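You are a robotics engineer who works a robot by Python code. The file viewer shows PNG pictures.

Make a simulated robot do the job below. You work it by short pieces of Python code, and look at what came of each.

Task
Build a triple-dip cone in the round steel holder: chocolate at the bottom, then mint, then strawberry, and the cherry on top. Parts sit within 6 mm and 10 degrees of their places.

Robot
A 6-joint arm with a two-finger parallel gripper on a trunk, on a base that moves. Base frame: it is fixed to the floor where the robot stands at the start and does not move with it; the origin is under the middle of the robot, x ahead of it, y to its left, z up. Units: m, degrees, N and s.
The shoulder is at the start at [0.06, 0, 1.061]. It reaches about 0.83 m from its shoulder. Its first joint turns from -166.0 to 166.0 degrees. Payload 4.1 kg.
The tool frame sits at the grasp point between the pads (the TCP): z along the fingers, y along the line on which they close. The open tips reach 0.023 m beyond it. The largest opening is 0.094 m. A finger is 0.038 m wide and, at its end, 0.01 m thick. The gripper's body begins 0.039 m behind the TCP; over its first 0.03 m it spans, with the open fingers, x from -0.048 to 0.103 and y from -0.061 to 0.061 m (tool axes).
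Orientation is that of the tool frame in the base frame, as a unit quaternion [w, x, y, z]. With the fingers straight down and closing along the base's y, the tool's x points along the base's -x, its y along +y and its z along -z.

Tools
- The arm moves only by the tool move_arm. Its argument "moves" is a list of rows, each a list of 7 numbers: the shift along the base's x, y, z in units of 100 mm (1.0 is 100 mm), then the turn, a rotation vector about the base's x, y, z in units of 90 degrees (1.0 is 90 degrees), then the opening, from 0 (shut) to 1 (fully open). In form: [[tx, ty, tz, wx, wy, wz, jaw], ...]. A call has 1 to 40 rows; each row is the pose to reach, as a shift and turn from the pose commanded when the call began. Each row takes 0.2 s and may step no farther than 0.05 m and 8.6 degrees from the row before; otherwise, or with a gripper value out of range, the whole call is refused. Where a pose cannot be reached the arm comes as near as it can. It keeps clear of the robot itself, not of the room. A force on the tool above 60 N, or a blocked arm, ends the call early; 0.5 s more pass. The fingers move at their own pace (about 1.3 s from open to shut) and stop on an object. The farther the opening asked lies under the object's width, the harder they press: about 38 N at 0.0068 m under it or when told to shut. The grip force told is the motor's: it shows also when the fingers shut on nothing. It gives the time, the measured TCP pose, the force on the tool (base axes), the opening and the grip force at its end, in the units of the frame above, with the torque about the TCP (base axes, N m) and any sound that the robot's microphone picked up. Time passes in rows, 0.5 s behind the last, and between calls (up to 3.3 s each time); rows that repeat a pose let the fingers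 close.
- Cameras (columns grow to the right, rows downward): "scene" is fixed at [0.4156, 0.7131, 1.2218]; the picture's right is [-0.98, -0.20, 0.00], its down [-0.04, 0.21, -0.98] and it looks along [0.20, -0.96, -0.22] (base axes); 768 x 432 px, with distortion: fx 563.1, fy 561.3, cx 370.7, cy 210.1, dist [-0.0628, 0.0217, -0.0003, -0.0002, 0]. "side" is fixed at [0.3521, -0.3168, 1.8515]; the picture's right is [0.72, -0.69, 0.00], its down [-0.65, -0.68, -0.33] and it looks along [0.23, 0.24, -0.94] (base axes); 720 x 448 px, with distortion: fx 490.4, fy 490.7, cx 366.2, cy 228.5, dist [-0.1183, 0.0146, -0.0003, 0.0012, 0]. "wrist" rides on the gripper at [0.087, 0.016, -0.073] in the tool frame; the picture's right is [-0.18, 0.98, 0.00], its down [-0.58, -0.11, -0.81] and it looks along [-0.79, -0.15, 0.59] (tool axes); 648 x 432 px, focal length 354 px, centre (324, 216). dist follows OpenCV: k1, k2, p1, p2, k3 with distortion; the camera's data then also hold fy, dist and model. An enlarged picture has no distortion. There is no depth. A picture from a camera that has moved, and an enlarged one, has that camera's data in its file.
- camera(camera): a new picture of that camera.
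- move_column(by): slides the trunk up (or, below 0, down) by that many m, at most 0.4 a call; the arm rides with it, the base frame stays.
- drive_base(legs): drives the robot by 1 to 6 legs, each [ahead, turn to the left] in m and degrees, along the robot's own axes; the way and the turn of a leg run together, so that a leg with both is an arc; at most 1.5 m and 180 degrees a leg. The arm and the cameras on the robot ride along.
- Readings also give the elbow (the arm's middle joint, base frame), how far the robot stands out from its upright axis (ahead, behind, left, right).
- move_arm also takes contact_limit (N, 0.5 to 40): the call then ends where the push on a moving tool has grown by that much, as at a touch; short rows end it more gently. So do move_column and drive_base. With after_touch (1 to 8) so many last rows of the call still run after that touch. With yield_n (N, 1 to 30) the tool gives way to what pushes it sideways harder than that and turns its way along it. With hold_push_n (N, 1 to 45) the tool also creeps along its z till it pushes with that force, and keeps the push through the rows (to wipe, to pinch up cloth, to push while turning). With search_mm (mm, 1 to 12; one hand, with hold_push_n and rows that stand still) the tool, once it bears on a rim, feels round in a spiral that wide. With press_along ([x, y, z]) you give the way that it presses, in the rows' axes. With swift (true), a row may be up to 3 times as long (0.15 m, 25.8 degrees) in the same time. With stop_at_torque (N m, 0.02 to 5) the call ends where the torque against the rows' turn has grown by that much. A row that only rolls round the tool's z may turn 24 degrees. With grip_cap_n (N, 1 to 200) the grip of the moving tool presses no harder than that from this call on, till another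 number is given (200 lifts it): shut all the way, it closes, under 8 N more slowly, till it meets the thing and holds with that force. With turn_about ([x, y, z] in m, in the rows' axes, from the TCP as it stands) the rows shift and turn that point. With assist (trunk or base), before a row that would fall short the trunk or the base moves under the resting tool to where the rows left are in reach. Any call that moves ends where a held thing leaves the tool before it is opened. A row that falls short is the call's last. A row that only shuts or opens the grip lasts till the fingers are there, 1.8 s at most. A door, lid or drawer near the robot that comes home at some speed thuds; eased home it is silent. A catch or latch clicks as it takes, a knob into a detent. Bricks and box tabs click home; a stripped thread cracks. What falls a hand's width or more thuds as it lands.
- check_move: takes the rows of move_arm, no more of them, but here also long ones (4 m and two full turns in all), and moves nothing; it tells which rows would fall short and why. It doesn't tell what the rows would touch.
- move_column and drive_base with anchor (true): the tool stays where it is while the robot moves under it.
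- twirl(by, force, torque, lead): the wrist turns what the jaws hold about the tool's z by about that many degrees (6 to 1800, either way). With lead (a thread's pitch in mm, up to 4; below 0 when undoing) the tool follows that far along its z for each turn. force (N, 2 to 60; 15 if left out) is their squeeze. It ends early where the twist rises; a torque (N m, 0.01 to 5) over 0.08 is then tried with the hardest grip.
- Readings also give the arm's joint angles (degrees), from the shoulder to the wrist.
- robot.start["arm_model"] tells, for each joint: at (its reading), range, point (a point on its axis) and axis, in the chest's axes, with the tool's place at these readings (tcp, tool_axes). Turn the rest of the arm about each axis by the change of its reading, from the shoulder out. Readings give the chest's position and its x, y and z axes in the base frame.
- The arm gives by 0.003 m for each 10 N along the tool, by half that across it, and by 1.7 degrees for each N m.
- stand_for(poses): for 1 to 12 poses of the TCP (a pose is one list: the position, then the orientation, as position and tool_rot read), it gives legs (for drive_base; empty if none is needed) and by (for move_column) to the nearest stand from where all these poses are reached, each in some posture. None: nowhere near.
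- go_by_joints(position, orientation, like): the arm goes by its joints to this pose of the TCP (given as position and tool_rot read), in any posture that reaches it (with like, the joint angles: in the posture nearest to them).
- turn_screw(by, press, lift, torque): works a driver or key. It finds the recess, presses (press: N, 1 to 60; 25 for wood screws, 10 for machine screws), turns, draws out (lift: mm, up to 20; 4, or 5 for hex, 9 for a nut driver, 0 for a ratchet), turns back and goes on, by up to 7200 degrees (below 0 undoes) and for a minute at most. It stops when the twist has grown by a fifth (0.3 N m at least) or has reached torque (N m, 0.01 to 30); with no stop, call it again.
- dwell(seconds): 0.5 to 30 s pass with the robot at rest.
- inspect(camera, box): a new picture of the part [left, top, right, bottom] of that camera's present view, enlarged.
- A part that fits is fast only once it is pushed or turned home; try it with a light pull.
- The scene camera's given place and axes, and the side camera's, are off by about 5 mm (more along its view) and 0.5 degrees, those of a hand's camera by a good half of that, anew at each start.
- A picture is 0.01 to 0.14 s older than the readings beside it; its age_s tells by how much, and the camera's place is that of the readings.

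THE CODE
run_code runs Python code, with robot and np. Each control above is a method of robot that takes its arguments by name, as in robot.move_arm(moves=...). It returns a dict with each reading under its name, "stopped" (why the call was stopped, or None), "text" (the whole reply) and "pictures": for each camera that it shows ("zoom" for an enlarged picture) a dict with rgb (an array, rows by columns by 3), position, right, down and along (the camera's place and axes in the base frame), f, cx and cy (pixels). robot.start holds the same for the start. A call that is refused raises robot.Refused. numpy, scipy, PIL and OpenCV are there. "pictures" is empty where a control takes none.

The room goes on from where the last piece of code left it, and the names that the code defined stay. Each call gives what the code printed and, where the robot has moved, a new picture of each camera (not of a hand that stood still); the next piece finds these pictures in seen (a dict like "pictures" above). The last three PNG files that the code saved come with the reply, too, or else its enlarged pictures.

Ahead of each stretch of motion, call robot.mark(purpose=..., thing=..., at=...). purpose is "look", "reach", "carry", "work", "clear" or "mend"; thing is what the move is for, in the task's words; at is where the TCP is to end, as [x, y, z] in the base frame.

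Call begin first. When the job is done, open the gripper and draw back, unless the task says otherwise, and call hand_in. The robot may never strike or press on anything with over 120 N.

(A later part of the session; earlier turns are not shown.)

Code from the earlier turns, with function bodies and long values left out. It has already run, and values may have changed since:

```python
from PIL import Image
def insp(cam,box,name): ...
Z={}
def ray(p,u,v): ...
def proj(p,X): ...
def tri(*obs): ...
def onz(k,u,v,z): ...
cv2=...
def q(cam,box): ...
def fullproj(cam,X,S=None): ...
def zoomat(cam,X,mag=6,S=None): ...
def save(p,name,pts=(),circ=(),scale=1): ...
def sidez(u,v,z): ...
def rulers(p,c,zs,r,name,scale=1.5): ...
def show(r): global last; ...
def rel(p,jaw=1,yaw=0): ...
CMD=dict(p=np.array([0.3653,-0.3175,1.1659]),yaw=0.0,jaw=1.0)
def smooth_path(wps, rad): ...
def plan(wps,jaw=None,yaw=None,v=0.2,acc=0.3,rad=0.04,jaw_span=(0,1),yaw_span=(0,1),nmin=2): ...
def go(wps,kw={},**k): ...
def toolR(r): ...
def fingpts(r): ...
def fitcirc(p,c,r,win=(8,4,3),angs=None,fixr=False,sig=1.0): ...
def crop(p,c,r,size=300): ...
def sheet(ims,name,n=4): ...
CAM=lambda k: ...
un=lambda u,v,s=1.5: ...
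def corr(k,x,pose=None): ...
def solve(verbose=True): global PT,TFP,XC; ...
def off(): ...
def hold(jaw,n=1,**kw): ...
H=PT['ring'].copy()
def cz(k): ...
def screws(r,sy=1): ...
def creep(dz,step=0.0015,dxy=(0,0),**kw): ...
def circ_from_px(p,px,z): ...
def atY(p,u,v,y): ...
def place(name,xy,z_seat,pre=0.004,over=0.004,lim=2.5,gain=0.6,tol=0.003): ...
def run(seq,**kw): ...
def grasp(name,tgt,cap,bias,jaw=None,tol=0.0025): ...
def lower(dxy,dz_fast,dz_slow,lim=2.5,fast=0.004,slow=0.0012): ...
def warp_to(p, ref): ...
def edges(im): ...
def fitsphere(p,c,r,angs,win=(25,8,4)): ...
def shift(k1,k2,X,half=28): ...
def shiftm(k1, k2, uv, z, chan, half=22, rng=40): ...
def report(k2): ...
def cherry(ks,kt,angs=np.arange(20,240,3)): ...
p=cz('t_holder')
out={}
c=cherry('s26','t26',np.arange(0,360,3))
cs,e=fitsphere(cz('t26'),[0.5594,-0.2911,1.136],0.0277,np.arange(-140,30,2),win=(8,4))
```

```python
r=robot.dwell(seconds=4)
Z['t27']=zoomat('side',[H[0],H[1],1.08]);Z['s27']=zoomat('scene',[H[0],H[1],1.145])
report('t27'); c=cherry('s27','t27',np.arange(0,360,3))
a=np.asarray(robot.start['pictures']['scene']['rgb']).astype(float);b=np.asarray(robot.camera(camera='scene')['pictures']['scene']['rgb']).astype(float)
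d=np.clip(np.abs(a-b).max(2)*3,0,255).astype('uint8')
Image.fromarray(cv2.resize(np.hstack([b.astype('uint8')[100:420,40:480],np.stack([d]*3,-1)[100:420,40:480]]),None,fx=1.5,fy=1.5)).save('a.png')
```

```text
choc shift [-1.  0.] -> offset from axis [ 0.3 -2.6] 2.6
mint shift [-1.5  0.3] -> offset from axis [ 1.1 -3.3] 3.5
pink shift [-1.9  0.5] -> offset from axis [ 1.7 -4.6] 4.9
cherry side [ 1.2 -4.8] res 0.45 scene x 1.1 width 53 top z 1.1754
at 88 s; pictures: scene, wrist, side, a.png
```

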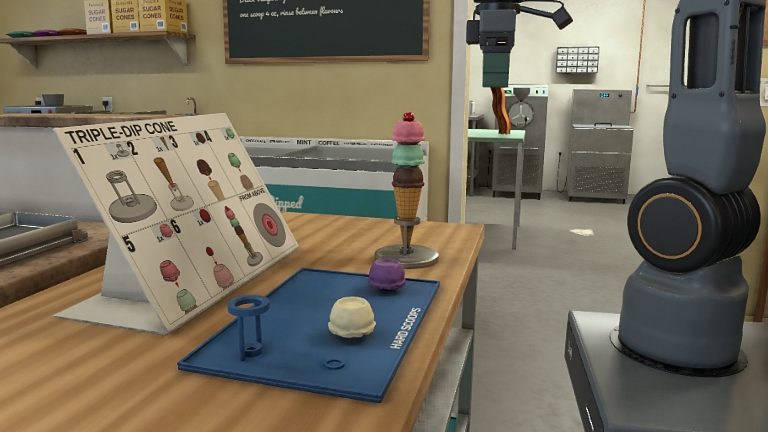

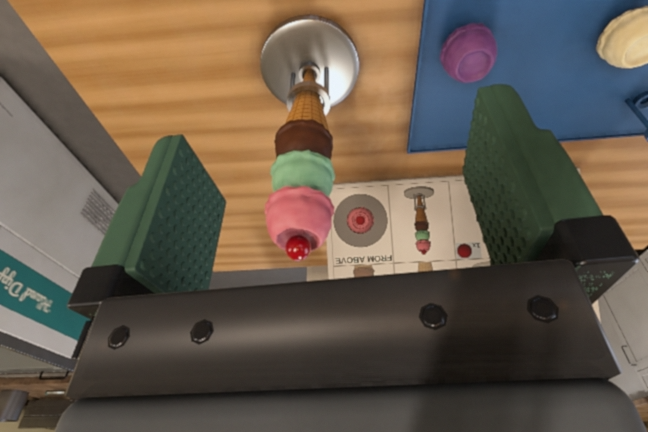

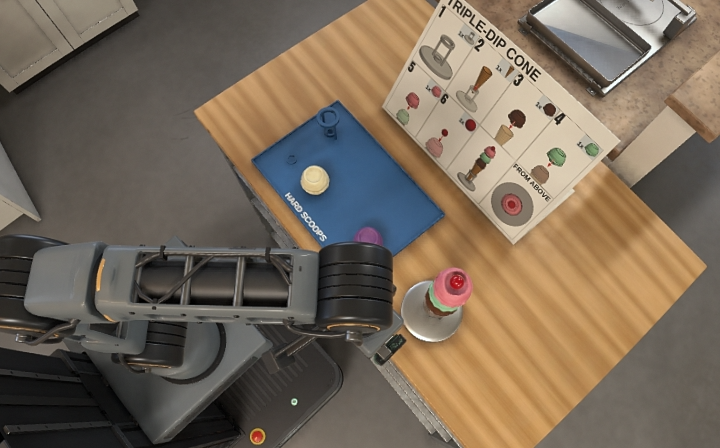

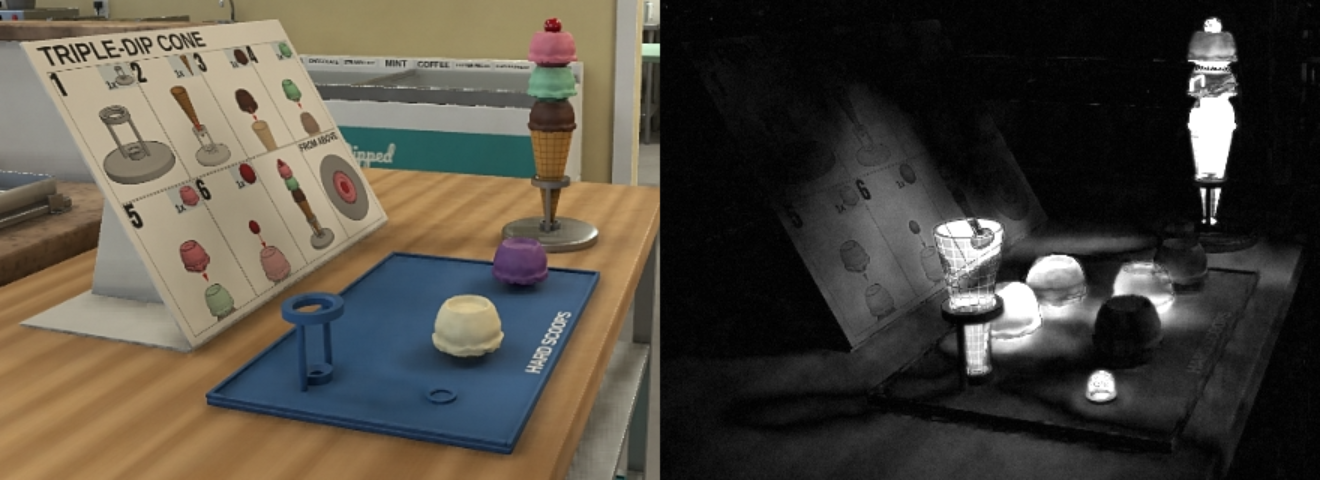

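Request:
hand_in()

```text
Handed in.
```

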